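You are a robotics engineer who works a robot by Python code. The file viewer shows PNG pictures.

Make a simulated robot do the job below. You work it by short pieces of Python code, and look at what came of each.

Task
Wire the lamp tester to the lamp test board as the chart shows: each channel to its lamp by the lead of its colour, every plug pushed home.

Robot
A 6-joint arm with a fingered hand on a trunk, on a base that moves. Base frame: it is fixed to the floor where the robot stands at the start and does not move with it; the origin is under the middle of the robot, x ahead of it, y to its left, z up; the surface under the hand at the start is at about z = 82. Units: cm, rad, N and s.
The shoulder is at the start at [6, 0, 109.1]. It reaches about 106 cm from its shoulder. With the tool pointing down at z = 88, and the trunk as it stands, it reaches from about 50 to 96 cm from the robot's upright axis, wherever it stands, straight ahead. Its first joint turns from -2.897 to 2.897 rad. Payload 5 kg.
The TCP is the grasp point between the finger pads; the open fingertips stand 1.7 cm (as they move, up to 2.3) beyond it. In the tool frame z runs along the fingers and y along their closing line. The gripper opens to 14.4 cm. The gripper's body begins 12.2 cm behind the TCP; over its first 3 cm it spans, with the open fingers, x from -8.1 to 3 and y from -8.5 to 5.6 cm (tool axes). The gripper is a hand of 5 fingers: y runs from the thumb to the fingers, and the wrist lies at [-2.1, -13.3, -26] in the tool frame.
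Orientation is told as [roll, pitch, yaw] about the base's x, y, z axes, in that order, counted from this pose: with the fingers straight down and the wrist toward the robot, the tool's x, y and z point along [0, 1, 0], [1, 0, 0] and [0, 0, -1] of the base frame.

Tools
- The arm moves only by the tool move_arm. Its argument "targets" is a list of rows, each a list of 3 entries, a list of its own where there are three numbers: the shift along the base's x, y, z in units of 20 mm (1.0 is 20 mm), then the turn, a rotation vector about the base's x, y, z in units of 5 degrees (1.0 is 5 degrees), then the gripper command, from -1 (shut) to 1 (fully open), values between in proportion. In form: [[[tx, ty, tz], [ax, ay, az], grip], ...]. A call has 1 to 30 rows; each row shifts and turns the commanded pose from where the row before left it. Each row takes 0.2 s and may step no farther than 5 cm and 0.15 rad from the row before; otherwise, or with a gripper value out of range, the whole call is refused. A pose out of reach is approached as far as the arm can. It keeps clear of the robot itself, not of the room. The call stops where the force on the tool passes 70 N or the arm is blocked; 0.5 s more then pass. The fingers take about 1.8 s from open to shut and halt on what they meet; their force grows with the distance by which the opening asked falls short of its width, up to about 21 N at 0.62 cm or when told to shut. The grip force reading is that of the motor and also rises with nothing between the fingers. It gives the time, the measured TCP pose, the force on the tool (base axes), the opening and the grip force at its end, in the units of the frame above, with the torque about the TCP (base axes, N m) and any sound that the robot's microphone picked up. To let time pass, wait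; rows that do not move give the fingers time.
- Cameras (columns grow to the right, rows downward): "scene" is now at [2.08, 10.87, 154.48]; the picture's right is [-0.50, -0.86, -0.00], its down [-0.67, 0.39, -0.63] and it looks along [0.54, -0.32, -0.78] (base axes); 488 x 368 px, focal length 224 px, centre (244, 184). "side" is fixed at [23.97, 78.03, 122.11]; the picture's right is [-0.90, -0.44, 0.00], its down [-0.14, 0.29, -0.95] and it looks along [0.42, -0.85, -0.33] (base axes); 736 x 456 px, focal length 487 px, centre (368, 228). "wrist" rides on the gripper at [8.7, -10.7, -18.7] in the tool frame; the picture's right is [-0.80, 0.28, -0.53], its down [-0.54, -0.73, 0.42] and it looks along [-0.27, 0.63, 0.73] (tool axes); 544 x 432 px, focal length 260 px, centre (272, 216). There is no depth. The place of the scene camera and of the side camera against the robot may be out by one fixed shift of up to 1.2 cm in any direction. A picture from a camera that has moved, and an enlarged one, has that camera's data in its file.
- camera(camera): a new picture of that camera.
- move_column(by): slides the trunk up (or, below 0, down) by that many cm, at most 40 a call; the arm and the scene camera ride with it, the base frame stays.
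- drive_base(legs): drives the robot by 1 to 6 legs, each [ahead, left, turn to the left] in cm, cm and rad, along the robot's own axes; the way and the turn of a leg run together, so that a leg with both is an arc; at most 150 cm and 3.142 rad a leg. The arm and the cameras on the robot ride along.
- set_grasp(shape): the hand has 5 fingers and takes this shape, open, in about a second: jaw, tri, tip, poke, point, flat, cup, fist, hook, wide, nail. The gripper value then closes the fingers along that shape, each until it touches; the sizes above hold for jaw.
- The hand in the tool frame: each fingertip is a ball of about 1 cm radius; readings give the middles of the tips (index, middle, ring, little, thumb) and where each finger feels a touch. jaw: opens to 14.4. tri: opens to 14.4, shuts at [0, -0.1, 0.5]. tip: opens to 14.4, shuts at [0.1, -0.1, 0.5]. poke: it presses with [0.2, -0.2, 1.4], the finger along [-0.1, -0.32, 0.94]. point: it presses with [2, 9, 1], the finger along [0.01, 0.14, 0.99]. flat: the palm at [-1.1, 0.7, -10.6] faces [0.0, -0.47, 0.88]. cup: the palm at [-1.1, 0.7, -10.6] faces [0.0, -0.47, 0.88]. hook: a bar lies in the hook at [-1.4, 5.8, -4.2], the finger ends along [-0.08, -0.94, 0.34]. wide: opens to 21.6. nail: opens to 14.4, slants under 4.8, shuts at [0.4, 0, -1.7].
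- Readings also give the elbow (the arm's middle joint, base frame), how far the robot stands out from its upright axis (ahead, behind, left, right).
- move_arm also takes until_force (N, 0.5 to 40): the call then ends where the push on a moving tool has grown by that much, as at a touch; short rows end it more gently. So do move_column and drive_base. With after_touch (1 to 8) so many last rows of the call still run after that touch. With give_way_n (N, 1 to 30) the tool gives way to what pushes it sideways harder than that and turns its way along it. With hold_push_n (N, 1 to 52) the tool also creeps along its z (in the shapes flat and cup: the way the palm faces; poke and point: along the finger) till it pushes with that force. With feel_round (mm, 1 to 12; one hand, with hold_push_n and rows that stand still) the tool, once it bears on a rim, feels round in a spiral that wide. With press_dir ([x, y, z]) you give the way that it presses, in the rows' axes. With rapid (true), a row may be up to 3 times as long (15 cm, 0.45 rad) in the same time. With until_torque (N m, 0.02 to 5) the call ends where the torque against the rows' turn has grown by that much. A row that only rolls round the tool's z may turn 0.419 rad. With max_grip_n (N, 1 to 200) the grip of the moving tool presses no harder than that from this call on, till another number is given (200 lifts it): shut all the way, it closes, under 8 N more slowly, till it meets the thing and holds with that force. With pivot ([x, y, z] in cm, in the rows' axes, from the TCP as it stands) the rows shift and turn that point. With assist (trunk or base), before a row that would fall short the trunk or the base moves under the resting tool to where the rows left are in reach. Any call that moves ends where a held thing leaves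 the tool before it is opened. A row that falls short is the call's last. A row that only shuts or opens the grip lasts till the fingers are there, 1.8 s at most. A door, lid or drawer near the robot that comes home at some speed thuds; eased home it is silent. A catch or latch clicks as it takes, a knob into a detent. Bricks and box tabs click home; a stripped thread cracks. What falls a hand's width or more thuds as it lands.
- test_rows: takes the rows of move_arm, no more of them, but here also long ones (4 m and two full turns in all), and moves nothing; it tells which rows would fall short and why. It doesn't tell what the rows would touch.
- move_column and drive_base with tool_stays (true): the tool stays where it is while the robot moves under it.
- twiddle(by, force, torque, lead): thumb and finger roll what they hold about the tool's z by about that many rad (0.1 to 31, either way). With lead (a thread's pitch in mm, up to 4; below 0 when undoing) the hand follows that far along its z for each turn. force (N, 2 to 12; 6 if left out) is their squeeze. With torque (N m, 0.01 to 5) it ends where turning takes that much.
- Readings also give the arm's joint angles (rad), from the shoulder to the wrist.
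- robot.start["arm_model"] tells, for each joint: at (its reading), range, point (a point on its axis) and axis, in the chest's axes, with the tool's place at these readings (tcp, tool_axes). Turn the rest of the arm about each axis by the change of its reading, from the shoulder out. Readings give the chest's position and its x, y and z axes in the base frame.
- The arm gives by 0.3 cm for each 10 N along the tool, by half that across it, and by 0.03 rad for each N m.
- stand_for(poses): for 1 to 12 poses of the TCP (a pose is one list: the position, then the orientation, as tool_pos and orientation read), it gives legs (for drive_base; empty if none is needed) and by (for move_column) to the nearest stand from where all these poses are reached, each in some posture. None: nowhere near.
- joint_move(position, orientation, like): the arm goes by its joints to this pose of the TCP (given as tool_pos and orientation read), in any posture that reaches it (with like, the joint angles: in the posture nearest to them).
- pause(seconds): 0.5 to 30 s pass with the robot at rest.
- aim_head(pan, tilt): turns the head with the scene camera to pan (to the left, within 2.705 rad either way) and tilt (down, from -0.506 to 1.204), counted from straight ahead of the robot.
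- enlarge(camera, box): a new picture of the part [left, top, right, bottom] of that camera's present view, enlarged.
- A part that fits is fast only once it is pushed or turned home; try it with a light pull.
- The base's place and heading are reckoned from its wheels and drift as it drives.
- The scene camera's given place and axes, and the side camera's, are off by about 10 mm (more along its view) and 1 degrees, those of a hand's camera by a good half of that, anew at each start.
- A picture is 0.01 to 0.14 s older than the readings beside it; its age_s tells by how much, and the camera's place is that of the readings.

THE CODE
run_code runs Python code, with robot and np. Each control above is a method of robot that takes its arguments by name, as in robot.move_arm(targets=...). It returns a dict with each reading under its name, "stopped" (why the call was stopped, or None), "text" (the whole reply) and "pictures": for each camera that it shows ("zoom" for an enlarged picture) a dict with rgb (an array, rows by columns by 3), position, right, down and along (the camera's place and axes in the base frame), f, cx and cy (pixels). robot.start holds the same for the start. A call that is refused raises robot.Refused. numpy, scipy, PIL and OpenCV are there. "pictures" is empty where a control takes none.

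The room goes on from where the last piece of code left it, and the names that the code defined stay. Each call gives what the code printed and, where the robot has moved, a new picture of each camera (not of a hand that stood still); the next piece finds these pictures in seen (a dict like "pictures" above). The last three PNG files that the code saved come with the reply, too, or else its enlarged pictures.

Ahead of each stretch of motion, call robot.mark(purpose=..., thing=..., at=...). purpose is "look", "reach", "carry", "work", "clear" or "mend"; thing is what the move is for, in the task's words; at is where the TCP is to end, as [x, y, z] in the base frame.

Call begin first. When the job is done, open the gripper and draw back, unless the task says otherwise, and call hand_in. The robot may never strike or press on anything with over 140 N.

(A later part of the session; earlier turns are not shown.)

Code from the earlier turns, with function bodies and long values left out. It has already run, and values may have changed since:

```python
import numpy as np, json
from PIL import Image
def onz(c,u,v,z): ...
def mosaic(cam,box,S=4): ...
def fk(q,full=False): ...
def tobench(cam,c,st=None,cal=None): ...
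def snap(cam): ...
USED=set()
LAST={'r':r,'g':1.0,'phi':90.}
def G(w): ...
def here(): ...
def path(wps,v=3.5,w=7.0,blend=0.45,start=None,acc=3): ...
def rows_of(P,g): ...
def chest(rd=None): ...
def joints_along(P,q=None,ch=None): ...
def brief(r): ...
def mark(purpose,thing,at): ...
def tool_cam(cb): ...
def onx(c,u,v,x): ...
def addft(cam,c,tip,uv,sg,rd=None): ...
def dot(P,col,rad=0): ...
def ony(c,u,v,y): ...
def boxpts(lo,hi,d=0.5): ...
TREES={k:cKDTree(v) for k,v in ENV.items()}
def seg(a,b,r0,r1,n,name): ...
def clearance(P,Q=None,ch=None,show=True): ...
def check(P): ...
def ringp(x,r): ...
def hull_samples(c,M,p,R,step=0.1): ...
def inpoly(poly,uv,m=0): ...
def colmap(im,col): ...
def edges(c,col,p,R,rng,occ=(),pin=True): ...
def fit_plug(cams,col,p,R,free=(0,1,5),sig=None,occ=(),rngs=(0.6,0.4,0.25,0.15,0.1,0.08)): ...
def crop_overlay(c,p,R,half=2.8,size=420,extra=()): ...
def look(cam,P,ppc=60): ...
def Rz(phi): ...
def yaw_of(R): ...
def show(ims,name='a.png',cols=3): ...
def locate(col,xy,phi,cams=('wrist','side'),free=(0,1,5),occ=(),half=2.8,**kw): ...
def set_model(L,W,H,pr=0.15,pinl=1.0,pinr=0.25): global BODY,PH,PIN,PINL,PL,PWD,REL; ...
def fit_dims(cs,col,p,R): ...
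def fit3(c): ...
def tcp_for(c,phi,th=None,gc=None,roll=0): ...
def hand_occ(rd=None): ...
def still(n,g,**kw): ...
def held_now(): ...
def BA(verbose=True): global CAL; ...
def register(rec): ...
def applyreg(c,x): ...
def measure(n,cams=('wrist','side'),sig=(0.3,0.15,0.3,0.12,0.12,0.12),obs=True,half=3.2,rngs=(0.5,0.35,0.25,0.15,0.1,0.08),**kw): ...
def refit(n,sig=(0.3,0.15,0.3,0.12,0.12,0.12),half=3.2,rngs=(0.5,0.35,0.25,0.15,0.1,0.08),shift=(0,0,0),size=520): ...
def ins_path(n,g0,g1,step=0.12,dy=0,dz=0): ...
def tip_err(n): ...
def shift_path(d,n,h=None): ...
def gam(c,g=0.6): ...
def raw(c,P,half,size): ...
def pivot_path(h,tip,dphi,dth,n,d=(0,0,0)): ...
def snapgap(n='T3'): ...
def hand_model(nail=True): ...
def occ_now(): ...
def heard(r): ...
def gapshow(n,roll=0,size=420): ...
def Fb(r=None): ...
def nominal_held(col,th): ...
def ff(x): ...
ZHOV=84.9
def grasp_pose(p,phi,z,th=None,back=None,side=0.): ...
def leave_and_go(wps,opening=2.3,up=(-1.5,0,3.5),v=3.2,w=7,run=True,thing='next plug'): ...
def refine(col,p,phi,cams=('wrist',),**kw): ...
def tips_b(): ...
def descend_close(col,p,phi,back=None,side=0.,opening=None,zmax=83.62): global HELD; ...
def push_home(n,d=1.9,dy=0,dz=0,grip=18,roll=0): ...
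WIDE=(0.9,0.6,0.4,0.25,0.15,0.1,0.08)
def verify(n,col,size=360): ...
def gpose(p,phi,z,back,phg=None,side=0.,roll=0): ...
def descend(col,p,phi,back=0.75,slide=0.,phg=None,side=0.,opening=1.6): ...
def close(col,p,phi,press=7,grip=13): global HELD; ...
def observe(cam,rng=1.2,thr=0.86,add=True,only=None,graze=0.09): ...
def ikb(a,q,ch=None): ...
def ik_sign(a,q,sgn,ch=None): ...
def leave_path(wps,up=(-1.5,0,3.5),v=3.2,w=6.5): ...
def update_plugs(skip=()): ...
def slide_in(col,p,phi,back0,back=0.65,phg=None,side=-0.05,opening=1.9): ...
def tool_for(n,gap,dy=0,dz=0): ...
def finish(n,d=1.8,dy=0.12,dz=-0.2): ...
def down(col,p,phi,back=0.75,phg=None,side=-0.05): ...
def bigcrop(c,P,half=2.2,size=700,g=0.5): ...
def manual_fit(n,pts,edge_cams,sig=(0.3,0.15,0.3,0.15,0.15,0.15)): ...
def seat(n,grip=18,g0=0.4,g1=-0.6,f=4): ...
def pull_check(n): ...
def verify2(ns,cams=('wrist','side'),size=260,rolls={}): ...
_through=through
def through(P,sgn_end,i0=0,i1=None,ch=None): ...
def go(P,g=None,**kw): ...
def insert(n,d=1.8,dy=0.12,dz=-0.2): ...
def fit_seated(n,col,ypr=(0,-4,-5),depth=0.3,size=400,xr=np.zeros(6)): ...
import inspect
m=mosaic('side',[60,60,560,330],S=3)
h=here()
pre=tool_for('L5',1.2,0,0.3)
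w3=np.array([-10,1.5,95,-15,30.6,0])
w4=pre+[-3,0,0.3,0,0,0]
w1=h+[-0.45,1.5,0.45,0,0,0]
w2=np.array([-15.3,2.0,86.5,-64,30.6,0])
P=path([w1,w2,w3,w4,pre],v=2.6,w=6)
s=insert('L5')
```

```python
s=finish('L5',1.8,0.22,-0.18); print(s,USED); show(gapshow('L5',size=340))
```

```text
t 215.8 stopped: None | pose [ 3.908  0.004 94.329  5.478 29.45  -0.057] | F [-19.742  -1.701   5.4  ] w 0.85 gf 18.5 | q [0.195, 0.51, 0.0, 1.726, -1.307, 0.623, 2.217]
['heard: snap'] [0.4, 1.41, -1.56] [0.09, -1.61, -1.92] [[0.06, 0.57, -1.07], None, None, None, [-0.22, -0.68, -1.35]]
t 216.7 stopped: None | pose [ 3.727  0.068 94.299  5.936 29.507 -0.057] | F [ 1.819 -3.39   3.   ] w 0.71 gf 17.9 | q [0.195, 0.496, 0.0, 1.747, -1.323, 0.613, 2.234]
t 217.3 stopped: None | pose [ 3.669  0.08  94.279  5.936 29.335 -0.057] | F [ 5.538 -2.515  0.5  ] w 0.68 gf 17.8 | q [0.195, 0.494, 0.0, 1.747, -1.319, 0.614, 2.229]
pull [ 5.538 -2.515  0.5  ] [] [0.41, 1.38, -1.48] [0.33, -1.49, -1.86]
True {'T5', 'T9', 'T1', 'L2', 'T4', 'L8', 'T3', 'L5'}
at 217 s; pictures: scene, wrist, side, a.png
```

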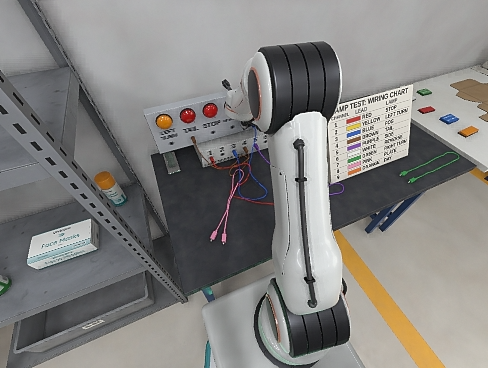

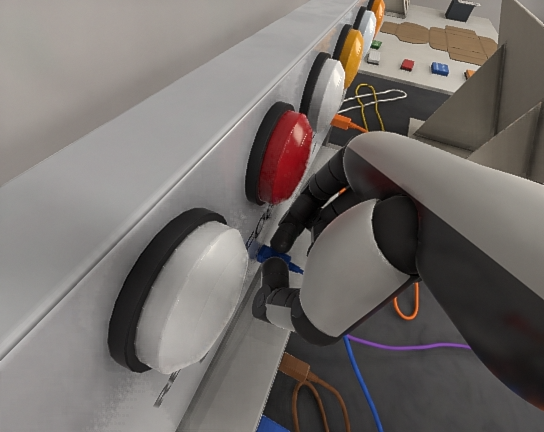

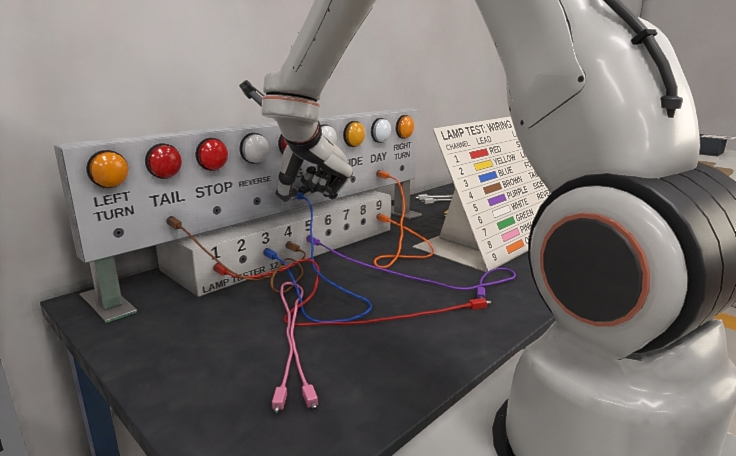

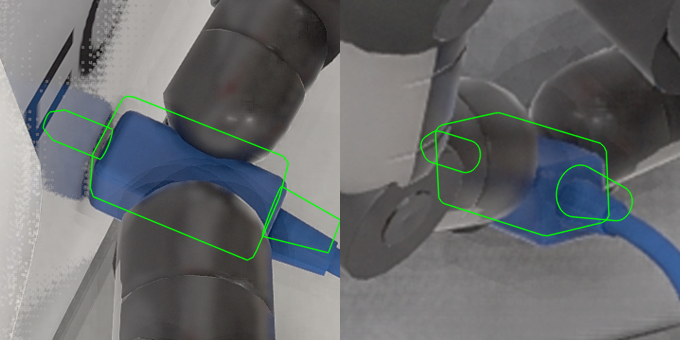

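```python
sd=tobench('side',snap('side')); sc=tobench('scene',snap('scene'))
for uv in [(279,398),(310,396)]: print(onz(sd,np.array(uv,float),82.6))
for uv in [(213,236),(224,238)]: print(onz(sc,np.array(uv,float),82.6))
m=mosaic('side',[200,220,520,430],S=4); Image.fromarray(m['rgb']).save('b.png')
m2=mosaic('scene',[185,130,285,255],S=6); Image.fromarray(m2['rgb']).save('c.png')
```

```text
Traceback (most recent call last):
  File "code105", line 2, in <module>
    for uv in [(279,398),(310,396)]: print(onz(sd,np.array(uv,float),82.6))
                                           ~~~^^^^^^^^^^^^^^^^^^^^^^^^^^^^
TypeError: onz() missing 1 required positional argument: 'z'
at 217 s; pictures: none, as the robot has not moved
```

```python
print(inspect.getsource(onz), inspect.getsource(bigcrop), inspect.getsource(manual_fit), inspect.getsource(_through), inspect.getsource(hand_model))
for uv in [(279,398),(310,396)]: print(onz(sd,*uv,82.6))
for uv in [(213,236),(224,238)]: print(onz(sc,*uv,82.6))
m=mosaic('side',[200,220,520,430],S=4); Image.fromarray(m['rgb']).save('b.png')
m2=mosaic('scene',[185,130,285,255],S=6); Image.fromarray(m2['rgb']).save('c.png')
```

```text
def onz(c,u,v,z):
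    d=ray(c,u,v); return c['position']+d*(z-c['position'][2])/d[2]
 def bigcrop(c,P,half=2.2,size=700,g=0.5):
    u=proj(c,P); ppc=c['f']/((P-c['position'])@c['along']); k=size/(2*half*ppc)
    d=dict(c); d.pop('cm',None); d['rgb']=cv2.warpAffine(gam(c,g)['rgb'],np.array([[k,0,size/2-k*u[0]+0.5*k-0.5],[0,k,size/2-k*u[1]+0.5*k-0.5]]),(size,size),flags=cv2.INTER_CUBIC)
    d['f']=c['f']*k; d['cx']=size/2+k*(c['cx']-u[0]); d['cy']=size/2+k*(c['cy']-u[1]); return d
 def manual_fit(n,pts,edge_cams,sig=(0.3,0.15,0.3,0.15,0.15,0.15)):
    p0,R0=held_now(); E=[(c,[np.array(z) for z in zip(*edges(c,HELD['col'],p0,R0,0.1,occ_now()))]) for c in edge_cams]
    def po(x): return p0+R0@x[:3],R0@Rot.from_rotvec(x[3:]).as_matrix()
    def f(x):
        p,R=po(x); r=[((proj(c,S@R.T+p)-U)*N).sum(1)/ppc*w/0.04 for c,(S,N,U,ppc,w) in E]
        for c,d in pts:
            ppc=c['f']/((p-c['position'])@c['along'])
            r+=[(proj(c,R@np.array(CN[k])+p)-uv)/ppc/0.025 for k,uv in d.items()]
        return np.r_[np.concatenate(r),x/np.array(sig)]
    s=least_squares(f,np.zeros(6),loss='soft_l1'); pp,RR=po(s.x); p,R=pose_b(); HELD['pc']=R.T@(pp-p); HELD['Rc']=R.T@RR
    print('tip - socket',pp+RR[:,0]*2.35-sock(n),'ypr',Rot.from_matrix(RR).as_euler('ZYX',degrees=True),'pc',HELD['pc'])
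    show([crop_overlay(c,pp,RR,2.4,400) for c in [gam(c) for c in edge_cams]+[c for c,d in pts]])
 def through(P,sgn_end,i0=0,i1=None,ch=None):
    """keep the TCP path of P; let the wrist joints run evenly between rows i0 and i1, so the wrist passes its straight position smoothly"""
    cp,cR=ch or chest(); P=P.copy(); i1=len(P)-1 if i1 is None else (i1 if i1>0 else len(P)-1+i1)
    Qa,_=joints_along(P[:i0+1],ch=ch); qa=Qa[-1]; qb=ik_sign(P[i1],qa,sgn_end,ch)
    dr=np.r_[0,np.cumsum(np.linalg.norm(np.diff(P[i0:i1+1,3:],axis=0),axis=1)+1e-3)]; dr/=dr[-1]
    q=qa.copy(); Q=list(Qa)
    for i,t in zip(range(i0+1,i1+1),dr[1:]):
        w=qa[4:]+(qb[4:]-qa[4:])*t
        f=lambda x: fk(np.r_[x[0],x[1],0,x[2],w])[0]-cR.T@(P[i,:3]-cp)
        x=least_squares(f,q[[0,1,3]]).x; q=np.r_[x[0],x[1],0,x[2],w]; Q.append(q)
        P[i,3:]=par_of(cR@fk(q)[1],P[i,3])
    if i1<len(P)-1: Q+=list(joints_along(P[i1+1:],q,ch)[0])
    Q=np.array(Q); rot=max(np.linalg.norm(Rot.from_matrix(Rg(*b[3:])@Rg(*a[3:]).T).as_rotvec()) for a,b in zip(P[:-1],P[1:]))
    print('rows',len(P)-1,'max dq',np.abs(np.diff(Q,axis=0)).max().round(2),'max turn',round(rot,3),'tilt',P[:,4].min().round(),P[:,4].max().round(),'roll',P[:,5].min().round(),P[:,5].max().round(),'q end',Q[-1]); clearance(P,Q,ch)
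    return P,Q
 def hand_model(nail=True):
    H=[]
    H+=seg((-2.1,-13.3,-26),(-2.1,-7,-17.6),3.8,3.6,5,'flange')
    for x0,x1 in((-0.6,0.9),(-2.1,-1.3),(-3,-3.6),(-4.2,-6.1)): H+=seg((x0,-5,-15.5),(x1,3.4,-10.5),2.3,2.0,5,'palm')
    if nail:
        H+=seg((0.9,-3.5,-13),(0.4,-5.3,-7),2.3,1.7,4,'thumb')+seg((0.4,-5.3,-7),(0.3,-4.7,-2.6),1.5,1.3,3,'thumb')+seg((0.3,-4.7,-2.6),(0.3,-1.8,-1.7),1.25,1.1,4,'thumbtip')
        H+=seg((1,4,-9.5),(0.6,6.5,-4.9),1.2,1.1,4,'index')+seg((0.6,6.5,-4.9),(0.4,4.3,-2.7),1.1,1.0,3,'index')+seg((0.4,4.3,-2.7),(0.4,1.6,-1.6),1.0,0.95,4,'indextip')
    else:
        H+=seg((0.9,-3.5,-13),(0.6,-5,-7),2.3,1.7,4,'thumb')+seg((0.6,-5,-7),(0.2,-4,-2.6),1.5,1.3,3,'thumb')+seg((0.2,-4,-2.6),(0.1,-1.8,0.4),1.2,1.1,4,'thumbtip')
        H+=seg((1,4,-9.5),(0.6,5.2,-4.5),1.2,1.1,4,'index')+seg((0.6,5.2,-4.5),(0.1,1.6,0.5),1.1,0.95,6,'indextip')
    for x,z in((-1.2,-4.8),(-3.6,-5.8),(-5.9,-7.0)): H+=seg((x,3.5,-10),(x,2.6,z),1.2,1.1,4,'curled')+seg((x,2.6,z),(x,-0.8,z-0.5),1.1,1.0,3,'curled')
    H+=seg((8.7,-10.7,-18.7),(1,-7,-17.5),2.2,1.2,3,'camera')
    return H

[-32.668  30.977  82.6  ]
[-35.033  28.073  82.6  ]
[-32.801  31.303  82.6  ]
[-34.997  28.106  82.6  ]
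at 217 s; pictures: b.png, c.png
```

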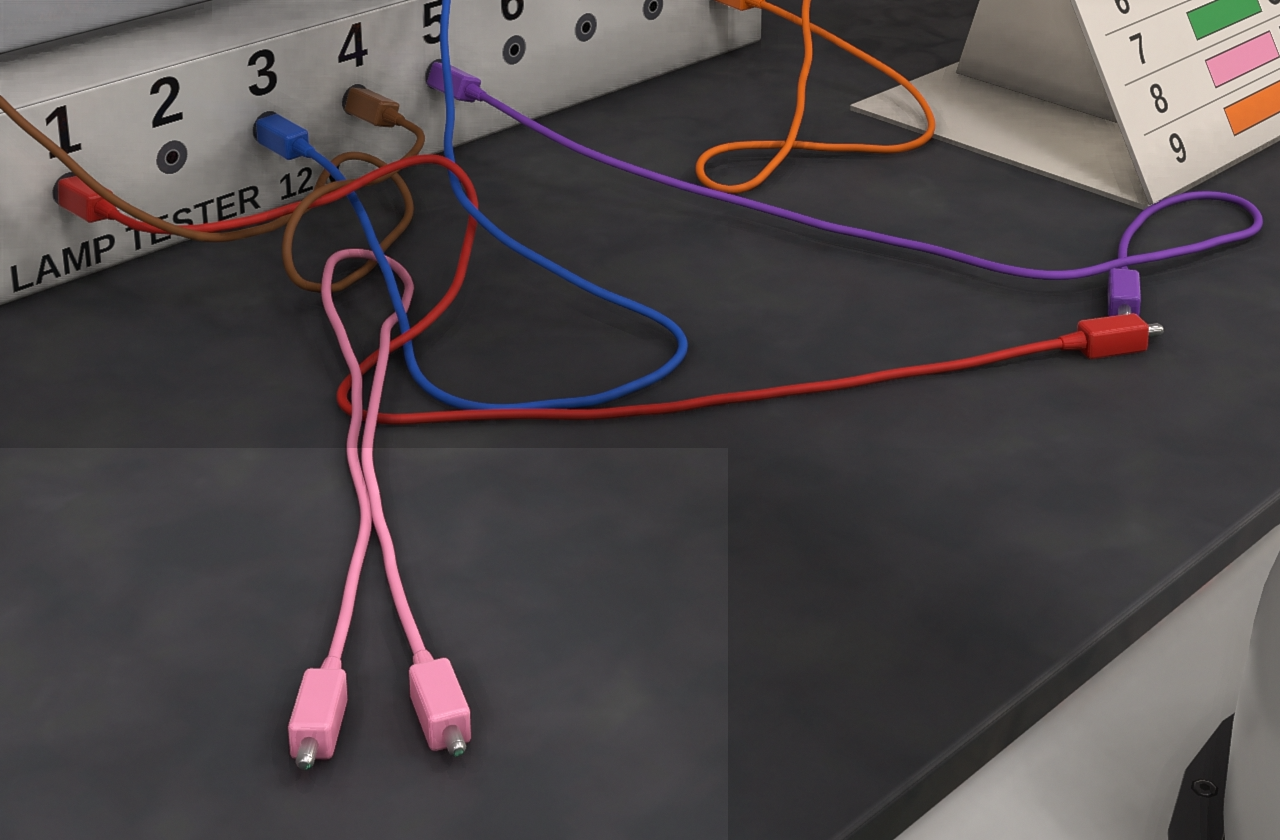

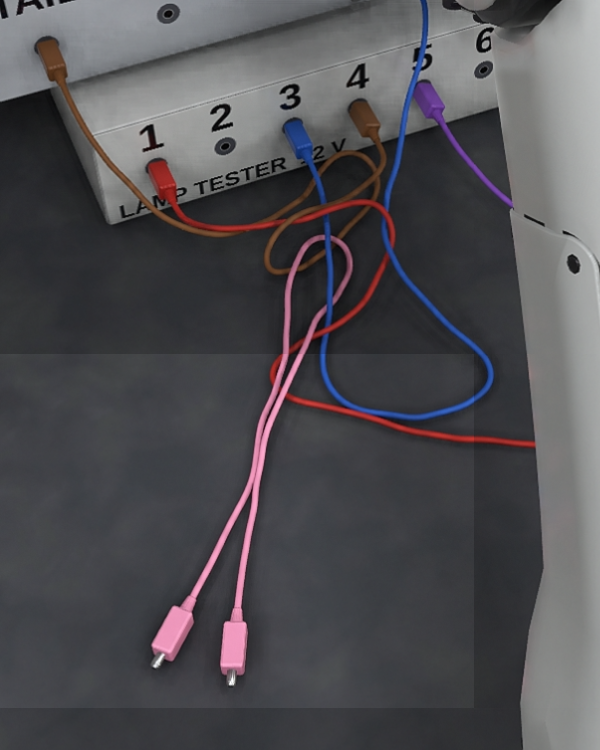

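```python
pkB,phkB,i1=locate('pink',(-35.0,28.1),168,cams=('scene','side'),rngs=WIDE)
pkA,phkA,i2=locate('pink',(-32.7,31.1),148,cams=('scene','side'),rngs=WIDE)
show(i1+i2,cols=4)
print((pkA-pkB)@Rz(phkB))
TH=28; ROLL=0
hov=gpose(pkB,phkB,ZHOV,-1.2)
h=here()
P=leave_path([[-10,4,99,30,28,0],[-24,18,94,110,28,0],hov+[0,0,3,-6,0,0],hov],v=3.2,w=5.6)
P,Q=through(P,-1,5,-3)
print(hov)
```

```text
fit pink n [84, 69] inl 0.59 moved [-0.05   0.054 -0.208]
  -> [-34.962  28.037  82.6  ] 156.1
fit pink n [86, 69] inl 0.68 moved [ 0.001  0.158 -0.264]
  -> [-32.785  30.967  82.6  ] 132.9
[-0.802 -3.561  0.   ]
rows 33 max dq 0.11 max turn 0.152 tilt 15.0 29.0 roll -6.0 0.0 q end [ 0.308  0.391  0.     2.294 -1.968 -1.232  1.541]
clear: [(-0.0, 'indextip', 'plugs', 2), (0.1, 'thumbtip', 'plugs', 0), (0.5, 'indextip', 'board', 3), (0.7, 'index', 'board', 3), (0.8, 'thumbtip', 'board', 3), (1.4, 'curled', 'plugs', 1), (1.4, 'thumb', 'board', 2), (1.5, 'index', 'lamps', 5), (1.6, 'palm', 'lamps', 3)]
joint margin 0.11 joint 4
[-36.534  28.68   83.262 156.067  28.      0.   ]
at 217 s; pictures: a.png
```

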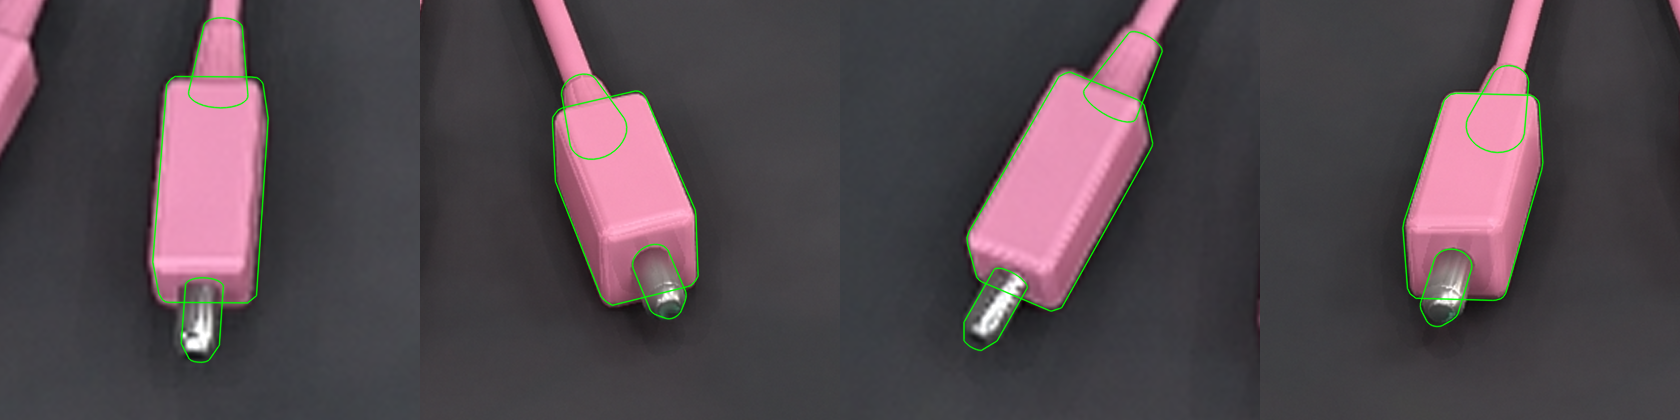

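```python
hov=gpose(pkB,phkB,ZHOV,3.2)
P=leave_path([[-10,4,99,30,28,0],[-23,17,94,110,28,0],hov+[0,0,3,-6,0,0],hov],v=3.2,w=5.3)
P,Q=through(P,-1,5,-3)
mark('clear','blue lead plug',P[5]); mark('reach','pink lead plug',hov)
r=go(P,G(1.9))
pkB,phkB,ims=refine('pink',pkB,phkB); show(ims)
```

```text
rows 35 max dq 0.1 max turn 0.14 tilt 16.0 29.0 roll -6.0 0.0 q end [ 0.32   0.466  0.     2.158 -1.982 -1.288  1.605]
clear: [(-0.0, 'indextip', 'plugs', 2), (0.1, 'thumbtip', 'plugs', 0), (0.5, 'indextip', 'board', 3), (0.7, 'index', 'board', 3), (0.8, 'thumbtip', 'board', 3), (1.4, 'curled', 'plugs', 1), (1.4, 'thumb', 'board', 2), (1.5, 'index', 'lamps', 5), (1.6, 'palm', 'lamps', 3)]
joint margin 0.14 joint 4
t 227.5 stopped: None | pose [-32.681  27.058  83.279 156.051  28.075  -0.115] | F [-0.468 -0.481 -0.6  ] w 2.03 gf 0.1 | q [0.321, 0.468, 0.0, 2.159, -1.979, -1.292, 1.604]
fit pink n [86] inl 0.84 moved [ 0.297 -0.153 -0.01 ]
  -> [-35.172  28.297  82.6  ] 155.5
at 228 s; pictures: scene, wrist, side, a.png
```

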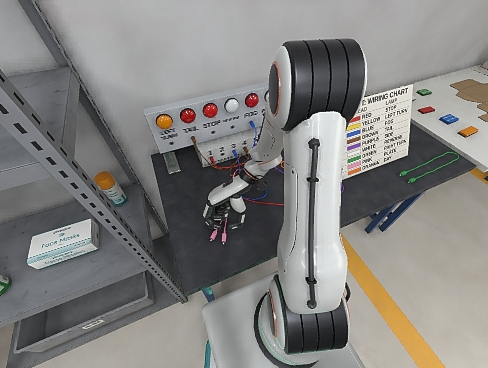

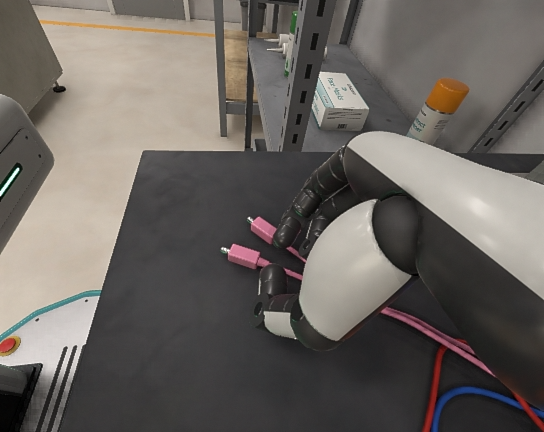

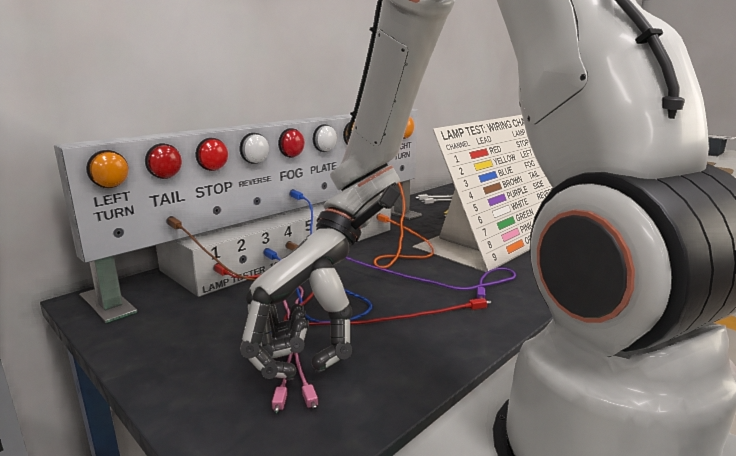

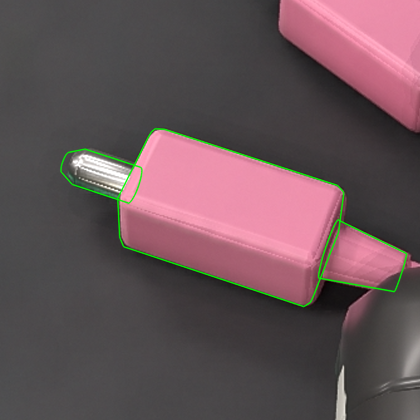

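```python
ok=slide_in('pink',pkB,phkB,3.2,0.85); print(ok)
pkB,phkB,ims=refine('pink',pkB,phkB,rngs=WIDE); show(ims)
t=tips_b(); print(((np.array(pkB)-t.mean(0))@Rz(phkB))[:2], here())
```

```text
t 229.7 stopped: None | pose [-34.735  28.057  81.809 155.249  27.846  -0.229] | F [ 1.504 -1.276  4.2  ] w 1.95 gf 0.0 | q [0.316, 0.459, 0.0, 2.234, -1.96, -1.223, 1.531]
tips z [83.388 83.594] behind centre [ 0.951 -0.141] touch [[0.15, 2.95, -0.89], None, None, None, None]
True
fit pink n [67] inl 0.87 moved [0.022 0.095 0.021]
  -> [-35.231  28.22   82.6  ] 156.7
[ 0.971 -0.067] [-34.735  28.057  81.809 155.249  27.846  -0.229]
at 230 s; pictures: scene, wrist, side, a.png
```

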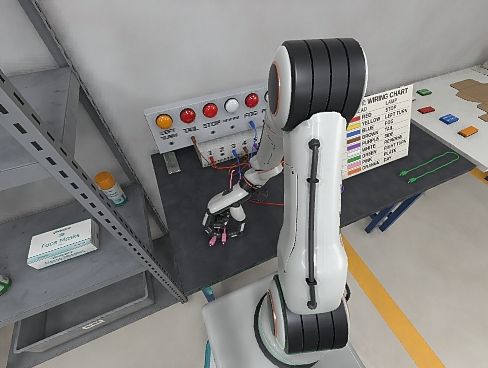

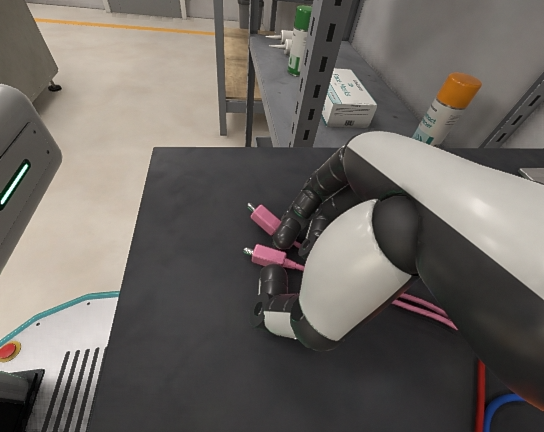

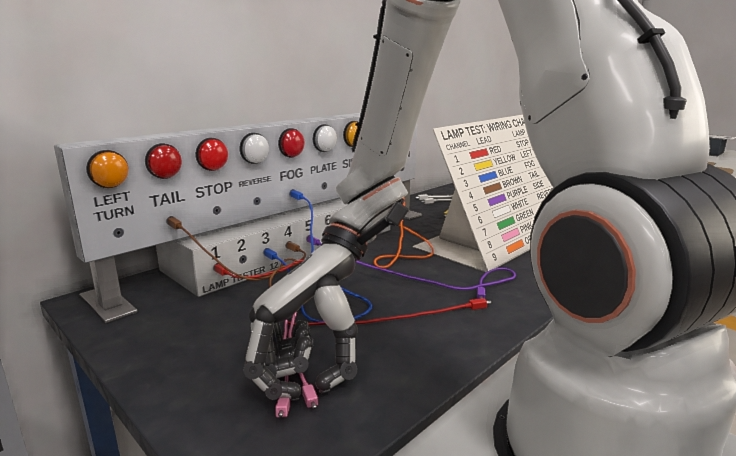

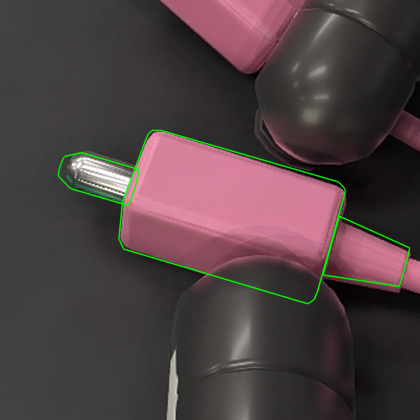

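```python
ok=close('pink',pkB,phkB); print(ok)
```

```text
t 232.1 stopped: None | pose [-34.745  28.085  81.459 155.192  28.075  -0.   ] | F [ 0.826 -0.241  6.9  ] w 0.97 gf 12.9 | q [0.316, 0.468, 0.0, 2.232, -1.96, -1.22, 1.525]
tips z [83.19  83.317] [0.51, 1.31, -1.69] [0.35, -1.58, -1.92] touch [[0.22, 1.12, -1.31], None, None, None, [0.28, -0.78, -1.61]]
fit pink n [68] inl 0.72 moved [-0.054  0.064  0.096 -0.012]
pc [ 0.937 -0.144 -0.817] ypr in hand [0.852 0.107 5.514] grip behind centre 0.91
True
at 232 s; pictures: scene, wrist, side, a.png
```

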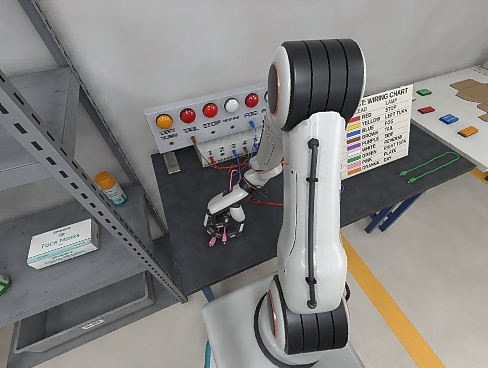

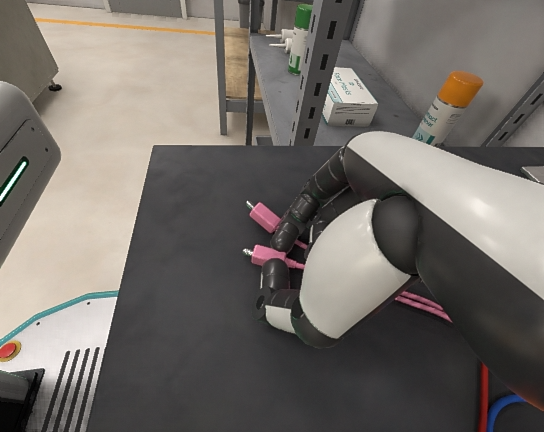

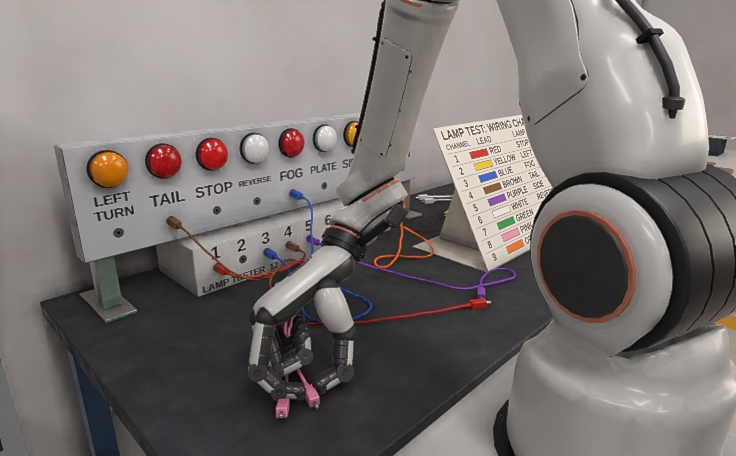

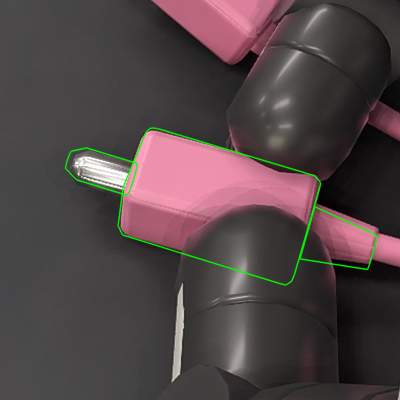

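```python
h=here(); pre=tool_for('T8',1.2,0,0.3); print(pre)
wps=[h+[0,0,3.5,0,0,0],[-27,16,91,105,28,0],[-15,-6,92.5,25,28,0],pre+[-3.5,1.5,2.2,0,0,0],pre]
P=path(wps,v=3.0,w=5.3)
P,Q=through(P,1,3,-4)
print(clearance(np.array([tool_for('T8',-1.0)]),Q[-1:]))
print(P[::3].round(1))
```

```text
[ -3.993 -15.729  85.539  -0.852  28.107   0.   ]
rows 34 max dq 0.13 max turn 0.121 tilt 18.0 28.0 roll -0.0 5.0 q end [ 0.476  0.622  0.     1.79  -1.63   0.444  2.54 ]
clear: [(-0.0, 'thumbtip', 'table', 0), (0.1, 'indextip', 'table', 0), (0.3, 'thumb', 'table', 0), (1.0, 'index', 'plugs', 34), (1.0, 'index', 'table', 0), (1.0, 'indextip', 'plugs', 34), (1.2, 'curled', 'table', 0), (2.4, 'palm', 'chart', 30), (3.4, 'curled', 'chart', 30)]
joint margin 0.15 joint 4
clear: [(-0.2, 'index', 'plugs', 0), (-0.2, 'indextip', 'plugs', 0), (1.2, 'thumbtip', 'tester', 0), (1.3, 'indextip', 'tester', 0), (1.5, 'thumb', 'tester', 0), (1.8, 'index', 'tester', 0), (2.0, 'curled', 'plugs', 0), (3.5, 'camera', 'lamps', 0), (3.8, 'curled', 'tester', 0)]
[(-0.2, 'index', 'plugs', 0), (-0.2, 'indextip', 'plugs', 0), (1.2, 'thumbtip', 'tester', 0), (1.3, 'indextip', 'tester', 0), (1.5, 'thumb', 'tester', 0), (1.8, 'index', 'tester', 0), (2.0, 'curled', 'plugs', 0), (3.5, 'camera', 'lamps', 0), (3.8, 'curled', 'tester', 0), (3.8, 'thumbtip', 'table', 0), (3.9, 'indextip', 'table', 0)]
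[[-34.7  28.1  81.5 155.2  28.1  -0. ]
 [-33.9  26.8  85.6 149.7  28.1  -0. ]
 [-31.5  23.   87.5 130.1  24.1   4.1]
 [-29.   19.1  89.3 111.5  20.3   5.4]
 [-26.6  15.1  90.6  94.1  18.1   5.1]
 [-24.2  10.9  91.3  77.7  17.6   4.4]
 [-21.9   6.6  91.6  62.2  18.3   3.6]
 [-19.5   2.3  91.9  47.7  19.8   2.5]
 [-17.1  -2.1  92.2  33.7  22.1   1.3]
 [-14.3  -6.6  91.8  20.5  25.    0.4]
 [-10.  -11.5  89.3   7.7  28.1   0. ]
 [ -4.8 -15.4  86.   -0.9  28.1   0. ]]
at 232 s; pictures: none, as the robot has not moved
```

```python
ROLL=-6
pre=tool_for('T8',1.2,0,0.3)
wps=[h+[0,0,3.5,0,0,0],[-27,16,91,105,28,0],[-15,-6,92.5,25,28,-3],pre+[-3.5,1.5,2.2,0,0,0],pre]
P=path(wps,v=3.0,w=5.6)
P,Q=through(P,1,3,-4)
o=clearance(np.array([tool_for('T8',-1.0)]),Q[-1:])
mark('carry','pink lead plug',pre)
r=go(P,-1)
measure('T8')
```

```text
rows 33 max dq 0.14 max turn 0.123 tilt 15.0 28.0 roll -6.0 7.0 q end [ 0.441  0.633  0.     1.821 -1.875  0.56   2.707]
clear: [(-0.0, 'thumbtip', 'table', 0), (0.1, 'indextip', 'table', 0), (0.3, 'thumb', 'table', 0), (1.0, 'index', 'table', 0), (1.2, 'curled', 'table', 0), (1.4, 'index', 'plugs', 33), (1.4, 'indextip', 'plugs', 33), (2.7, 'palm', 'chart', 29), (3.4, 'thumbtip', 'tester', 33)]
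joint margin 0.11 joint 7
clear: [(0.3, 'index', 'plugs', 0), (0.3, 'indextip', 'plugs', 0), (1.2, 'thumbtip', 'tester', 0), (1.3, 'indextip', 'tester', 0), (1.5, 'thumb', 'tester', 0), (1.8, 'index', 'tester', 0), (2.3, 'curled', 'plugs', 0), (3.3, 'camera', 'lamps', 0), (3.6, 'thumb', 'table', 0)]
t 240.3 stopped: None | pose [ -4.085 -15.94   85.319  -0.366  27.903  -6.131] | F [0.081 0.982 0.6  ] w 0.75 gf 13.0 | q [0.443, 0.634, 0.0, 1.824, -1.885, 0.555, 2.71]
wrist sees ['T6', 'T7', 'T8', 'L6', 'L7', 'L9']
reg [-0.018 -0.057 -0.053  0.002 -0.     0.001]
fit pink n [71, 14] inl 0.9 moved [ 0.017  0.029  0.024 -0.03  -0.034  0.111]
tip - socket [-1.289  0.225  0.142] yaw,pitch(down),roll [ 6.873 -1.505 -2.414] pc [ 0.963 -0.171 -0.833]
at 240 s; pictures: scene, wrist, side, a.png
```

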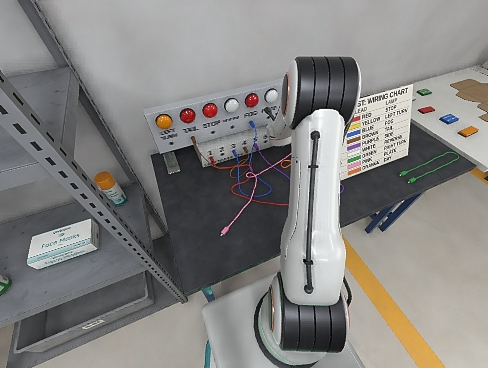

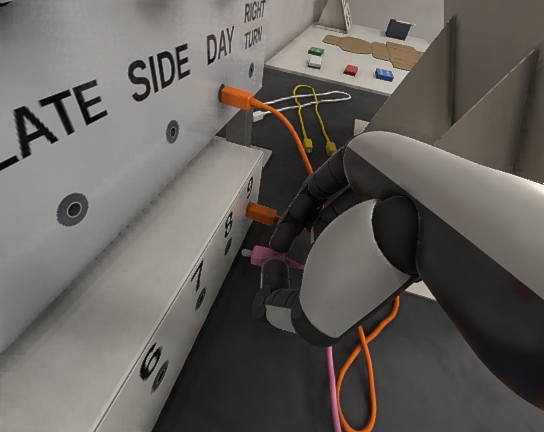

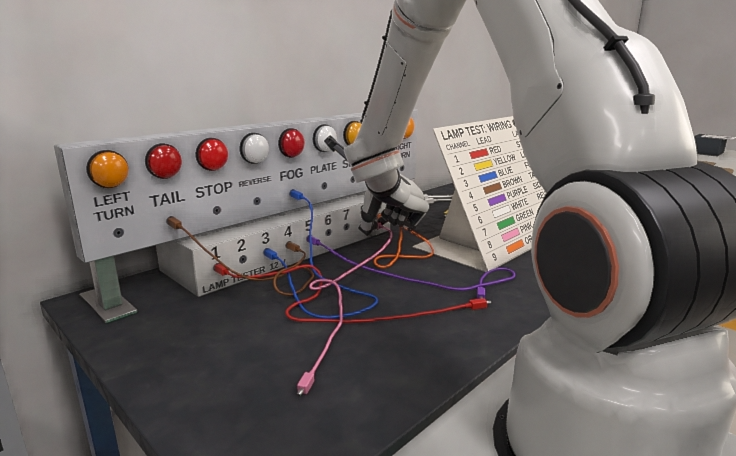

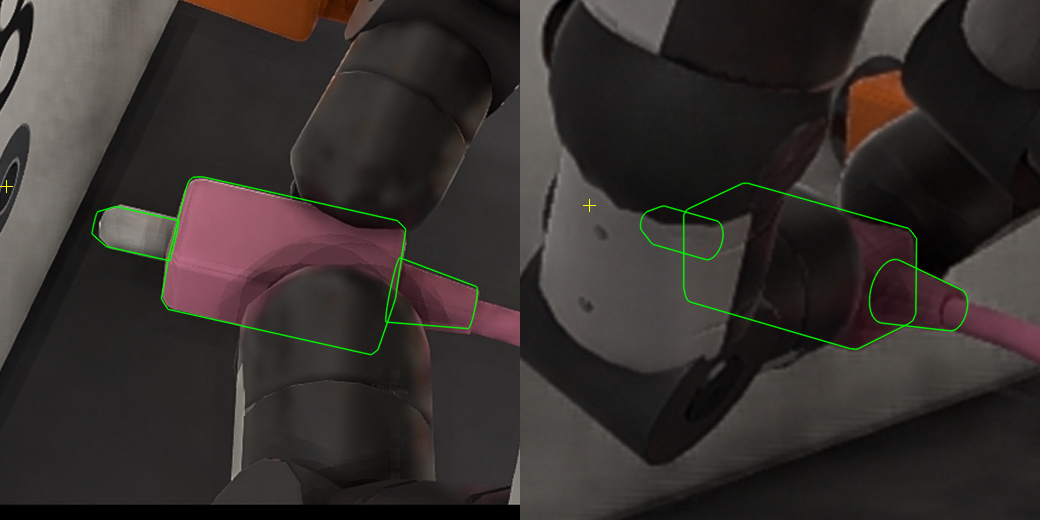

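```python
o=clearance(np.array([tool_for('T8',-1.0)]),None)
s=insert('T8',dy=0.2); print(s,USED)
```

```text
clear: [(0.4, 'index', 'plugs', 0), (0.4, 'indextip', 'plugs', 0), (0.9, 'thumbtip', 'tester', 0), (1.0, 'thumb', 'tester', 0), (1.5, 'camera', 'lamps', 0), (1.5, 'indextip', 'tester', 0), (2.2, 'index', 'tester', 0), (2.7, 'curled', 'plugs', 0), (3.6, 'camera', 'board', 0)]
t 243.2 stopped: stopped in row 11: the force on the tool changed by as much as was asked; the commanded pose now lies on the row's line, as far along as the tool got | pose [ -2.599 -15.676  85.499  -7.185  26.471  -5.844] | F [2.308 0.064 1.5  ] w 0.7 gf 18.1 | q [0.387, 0.689, 0.0, 1.709, -1.641, 0.695, 2.498]
tip by arm [0.275 0.137 0.255] [0.51, 1.32, -1.61] [0.27, -1.57, -1.74] [[0.3, 0.55, -1.28], None, None, None, [0.1, -0.7, -1.31]]
t 245.0 stopped: None | pose [ -1.523 -15.692  85.449  -7.758  26.643  -5.615] | F [-17.566  -1.259   4.3  ] w 0.84 gf 18.1 | q [0.377, 0.716, 0.0, 1.665, -1.607, 0.71, 2.468]
['heard: snap'] [0.51, 1.32, -1.61] [0.14, -1.46, -2.08] [[0.2, 0.57, -1.35], None, None, None, [-0.12, -0.56, -1.5]]
t 245.9 stopped: None | pose [ -1.609 -15.627  85.319  -7.357  26.585  -5.787] | F [ 0.692 -1.983  3.6  ] w 0.77 gf 17.6 | q [0.38, 0.703, 0.0, 1.684, -1.627, 0.702, 2.487]
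t 246.4 stopped: None | pose [ -1.853 -15.659  85.289  -7.299  26.585  -5.787] | F [ 3.685 -1.15   2.5  ] w 0.76 gf 17.7 | q [0.38, 0.703, 0.0, 1.688, -1.628, 0.702, 2.487]
pull [ 3.685 -1.15   2.5  ] [] [0.51, 1.32, -1.61] [0.23, -1.52, -1.89]
True {'T5', 'T9', 'T1', 'T8', 'L2', 'T4', 'L8', 'T3', 'L5'}
at 246 s; pictures: scene, wrist, side, a.png
```

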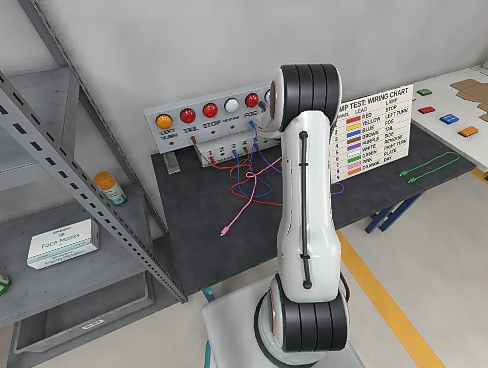

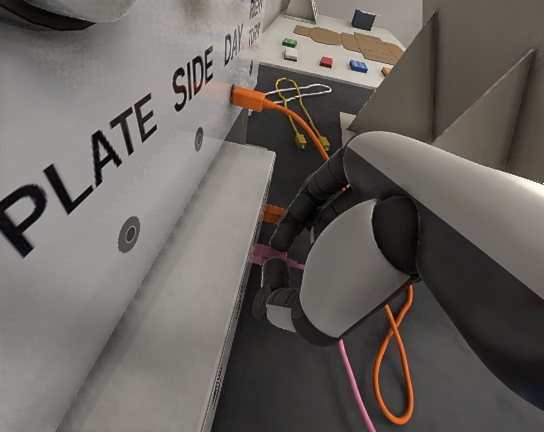

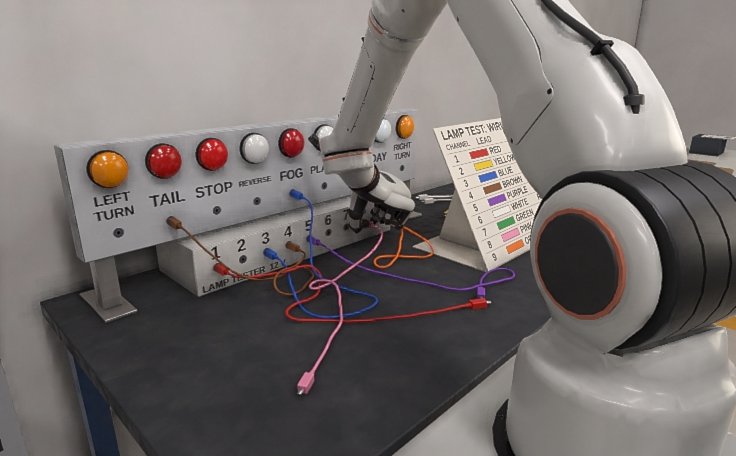

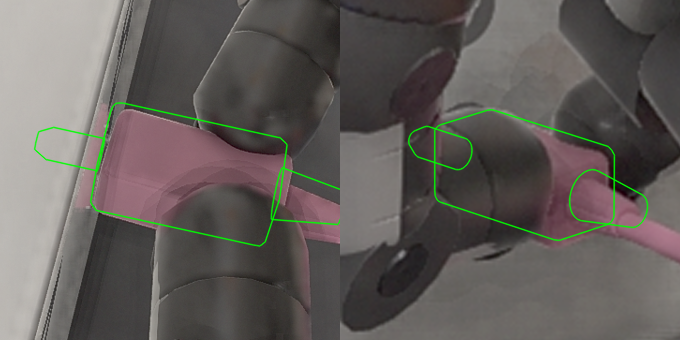

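```python
import types
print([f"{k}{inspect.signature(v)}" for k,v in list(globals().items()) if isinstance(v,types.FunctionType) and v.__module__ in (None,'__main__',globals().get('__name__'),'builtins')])
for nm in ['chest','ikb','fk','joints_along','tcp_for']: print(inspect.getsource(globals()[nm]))
print(chest(), LAST['r']['trunk travel left (down, up)'], LAST['r']['stands out'], list(TREES))
print(fk(np.array(LAST['r']['joint angles']),True)[2])
```

```text
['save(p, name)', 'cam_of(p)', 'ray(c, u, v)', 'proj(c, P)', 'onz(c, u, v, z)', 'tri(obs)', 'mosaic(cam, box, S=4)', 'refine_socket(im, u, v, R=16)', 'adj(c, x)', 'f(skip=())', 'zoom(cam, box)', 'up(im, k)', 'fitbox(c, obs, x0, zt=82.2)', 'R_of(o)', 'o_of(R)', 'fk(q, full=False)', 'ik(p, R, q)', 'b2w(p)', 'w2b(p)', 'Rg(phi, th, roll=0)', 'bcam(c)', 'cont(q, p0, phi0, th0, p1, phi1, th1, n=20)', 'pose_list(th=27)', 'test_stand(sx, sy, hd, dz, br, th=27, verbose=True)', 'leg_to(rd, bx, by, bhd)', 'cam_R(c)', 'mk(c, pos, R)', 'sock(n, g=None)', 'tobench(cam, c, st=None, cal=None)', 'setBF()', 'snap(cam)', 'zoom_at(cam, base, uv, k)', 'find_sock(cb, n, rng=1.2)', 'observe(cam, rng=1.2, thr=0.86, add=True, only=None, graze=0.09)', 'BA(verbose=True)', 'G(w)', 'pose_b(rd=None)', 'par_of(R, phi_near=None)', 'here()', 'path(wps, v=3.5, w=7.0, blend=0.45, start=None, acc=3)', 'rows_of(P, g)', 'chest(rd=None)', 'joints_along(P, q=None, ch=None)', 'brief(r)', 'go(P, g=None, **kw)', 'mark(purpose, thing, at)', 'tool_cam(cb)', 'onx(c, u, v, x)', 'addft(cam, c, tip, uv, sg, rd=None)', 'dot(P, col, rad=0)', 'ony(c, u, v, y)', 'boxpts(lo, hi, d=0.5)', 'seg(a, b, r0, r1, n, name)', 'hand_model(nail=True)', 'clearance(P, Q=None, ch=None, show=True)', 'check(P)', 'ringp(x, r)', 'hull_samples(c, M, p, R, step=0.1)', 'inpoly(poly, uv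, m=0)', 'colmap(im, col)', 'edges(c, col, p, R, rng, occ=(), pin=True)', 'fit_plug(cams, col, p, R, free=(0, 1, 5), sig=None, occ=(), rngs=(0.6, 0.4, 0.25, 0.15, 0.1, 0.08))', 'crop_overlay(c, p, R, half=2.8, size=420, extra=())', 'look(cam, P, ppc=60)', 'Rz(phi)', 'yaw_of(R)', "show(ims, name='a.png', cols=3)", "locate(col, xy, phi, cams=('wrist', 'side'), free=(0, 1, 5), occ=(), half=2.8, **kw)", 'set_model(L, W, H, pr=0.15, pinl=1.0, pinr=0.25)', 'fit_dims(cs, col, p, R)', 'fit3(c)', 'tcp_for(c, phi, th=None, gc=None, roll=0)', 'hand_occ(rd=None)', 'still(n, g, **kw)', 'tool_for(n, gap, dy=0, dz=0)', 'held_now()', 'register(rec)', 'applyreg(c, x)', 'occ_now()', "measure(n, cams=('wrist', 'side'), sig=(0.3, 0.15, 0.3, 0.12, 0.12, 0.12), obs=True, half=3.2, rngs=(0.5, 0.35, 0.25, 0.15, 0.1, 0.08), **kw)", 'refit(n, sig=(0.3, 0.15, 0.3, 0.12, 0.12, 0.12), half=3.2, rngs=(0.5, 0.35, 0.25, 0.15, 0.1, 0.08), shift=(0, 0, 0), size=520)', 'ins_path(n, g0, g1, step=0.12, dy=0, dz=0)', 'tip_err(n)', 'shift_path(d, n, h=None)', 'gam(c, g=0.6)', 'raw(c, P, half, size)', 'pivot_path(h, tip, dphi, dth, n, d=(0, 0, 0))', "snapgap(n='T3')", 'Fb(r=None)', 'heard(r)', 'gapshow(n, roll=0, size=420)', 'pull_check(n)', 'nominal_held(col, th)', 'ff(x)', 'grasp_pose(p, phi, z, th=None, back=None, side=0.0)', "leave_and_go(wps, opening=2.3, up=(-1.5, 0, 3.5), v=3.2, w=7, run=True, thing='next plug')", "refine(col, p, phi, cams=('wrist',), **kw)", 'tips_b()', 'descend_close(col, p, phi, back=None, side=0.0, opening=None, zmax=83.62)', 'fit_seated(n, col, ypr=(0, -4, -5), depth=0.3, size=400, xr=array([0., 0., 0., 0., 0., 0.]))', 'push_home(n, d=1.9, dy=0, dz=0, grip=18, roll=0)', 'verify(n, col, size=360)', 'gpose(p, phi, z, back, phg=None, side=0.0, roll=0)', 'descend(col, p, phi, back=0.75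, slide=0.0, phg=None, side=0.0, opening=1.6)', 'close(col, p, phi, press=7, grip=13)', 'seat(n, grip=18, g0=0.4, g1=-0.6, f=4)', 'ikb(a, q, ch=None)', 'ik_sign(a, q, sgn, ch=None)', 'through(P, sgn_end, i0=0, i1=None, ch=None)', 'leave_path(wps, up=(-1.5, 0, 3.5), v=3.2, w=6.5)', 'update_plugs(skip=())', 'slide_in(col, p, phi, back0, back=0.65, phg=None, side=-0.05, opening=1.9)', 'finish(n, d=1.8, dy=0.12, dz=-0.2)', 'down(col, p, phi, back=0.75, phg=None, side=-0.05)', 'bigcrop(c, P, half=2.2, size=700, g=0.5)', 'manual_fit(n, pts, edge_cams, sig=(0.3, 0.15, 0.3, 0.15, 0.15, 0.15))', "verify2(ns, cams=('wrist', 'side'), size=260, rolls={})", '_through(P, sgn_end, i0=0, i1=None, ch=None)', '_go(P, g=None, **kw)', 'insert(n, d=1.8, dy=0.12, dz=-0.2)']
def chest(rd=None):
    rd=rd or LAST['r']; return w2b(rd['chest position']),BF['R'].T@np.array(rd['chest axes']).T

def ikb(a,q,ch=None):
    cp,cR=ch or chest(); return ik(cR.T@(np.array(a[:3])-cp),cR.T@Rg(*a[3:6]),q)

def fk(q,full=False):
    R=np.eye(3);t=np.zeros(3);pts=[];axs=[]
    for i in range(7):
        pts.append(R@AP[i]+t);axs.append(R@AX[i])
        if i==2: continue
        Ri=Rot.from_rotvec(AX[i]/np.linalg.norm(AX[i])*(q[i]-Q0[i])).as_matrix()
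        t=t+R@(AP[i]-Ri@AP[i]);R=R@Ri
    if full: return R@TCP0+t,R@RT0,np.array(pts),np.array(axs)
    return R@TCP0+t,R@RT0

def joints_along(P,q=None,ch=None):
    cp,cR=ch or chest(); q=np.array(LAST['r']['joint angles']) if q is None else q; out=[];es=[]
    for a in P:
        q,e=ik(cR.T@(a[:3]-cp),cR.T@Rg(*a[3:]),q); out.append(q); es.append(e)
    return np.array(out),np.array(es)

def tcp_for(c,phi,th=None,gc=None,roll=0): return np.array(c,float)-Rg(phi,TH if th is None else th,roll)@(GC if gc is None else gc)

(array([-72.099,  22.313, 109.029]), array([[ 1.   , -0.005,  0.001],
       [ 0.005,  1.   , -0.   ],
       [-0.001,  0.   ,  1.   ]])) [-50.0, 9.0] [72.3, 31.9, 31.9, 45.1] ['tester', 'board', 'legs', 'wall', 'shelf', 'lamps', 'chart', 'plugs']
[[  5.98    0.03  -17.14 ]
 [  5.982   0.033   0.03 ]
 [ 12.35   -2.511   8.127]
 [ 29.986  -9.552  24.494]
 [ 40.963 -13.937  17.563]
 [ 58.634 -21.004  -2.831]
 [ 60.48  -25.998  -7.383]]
at 246 s; pictures: none, as the robot has not moved
```

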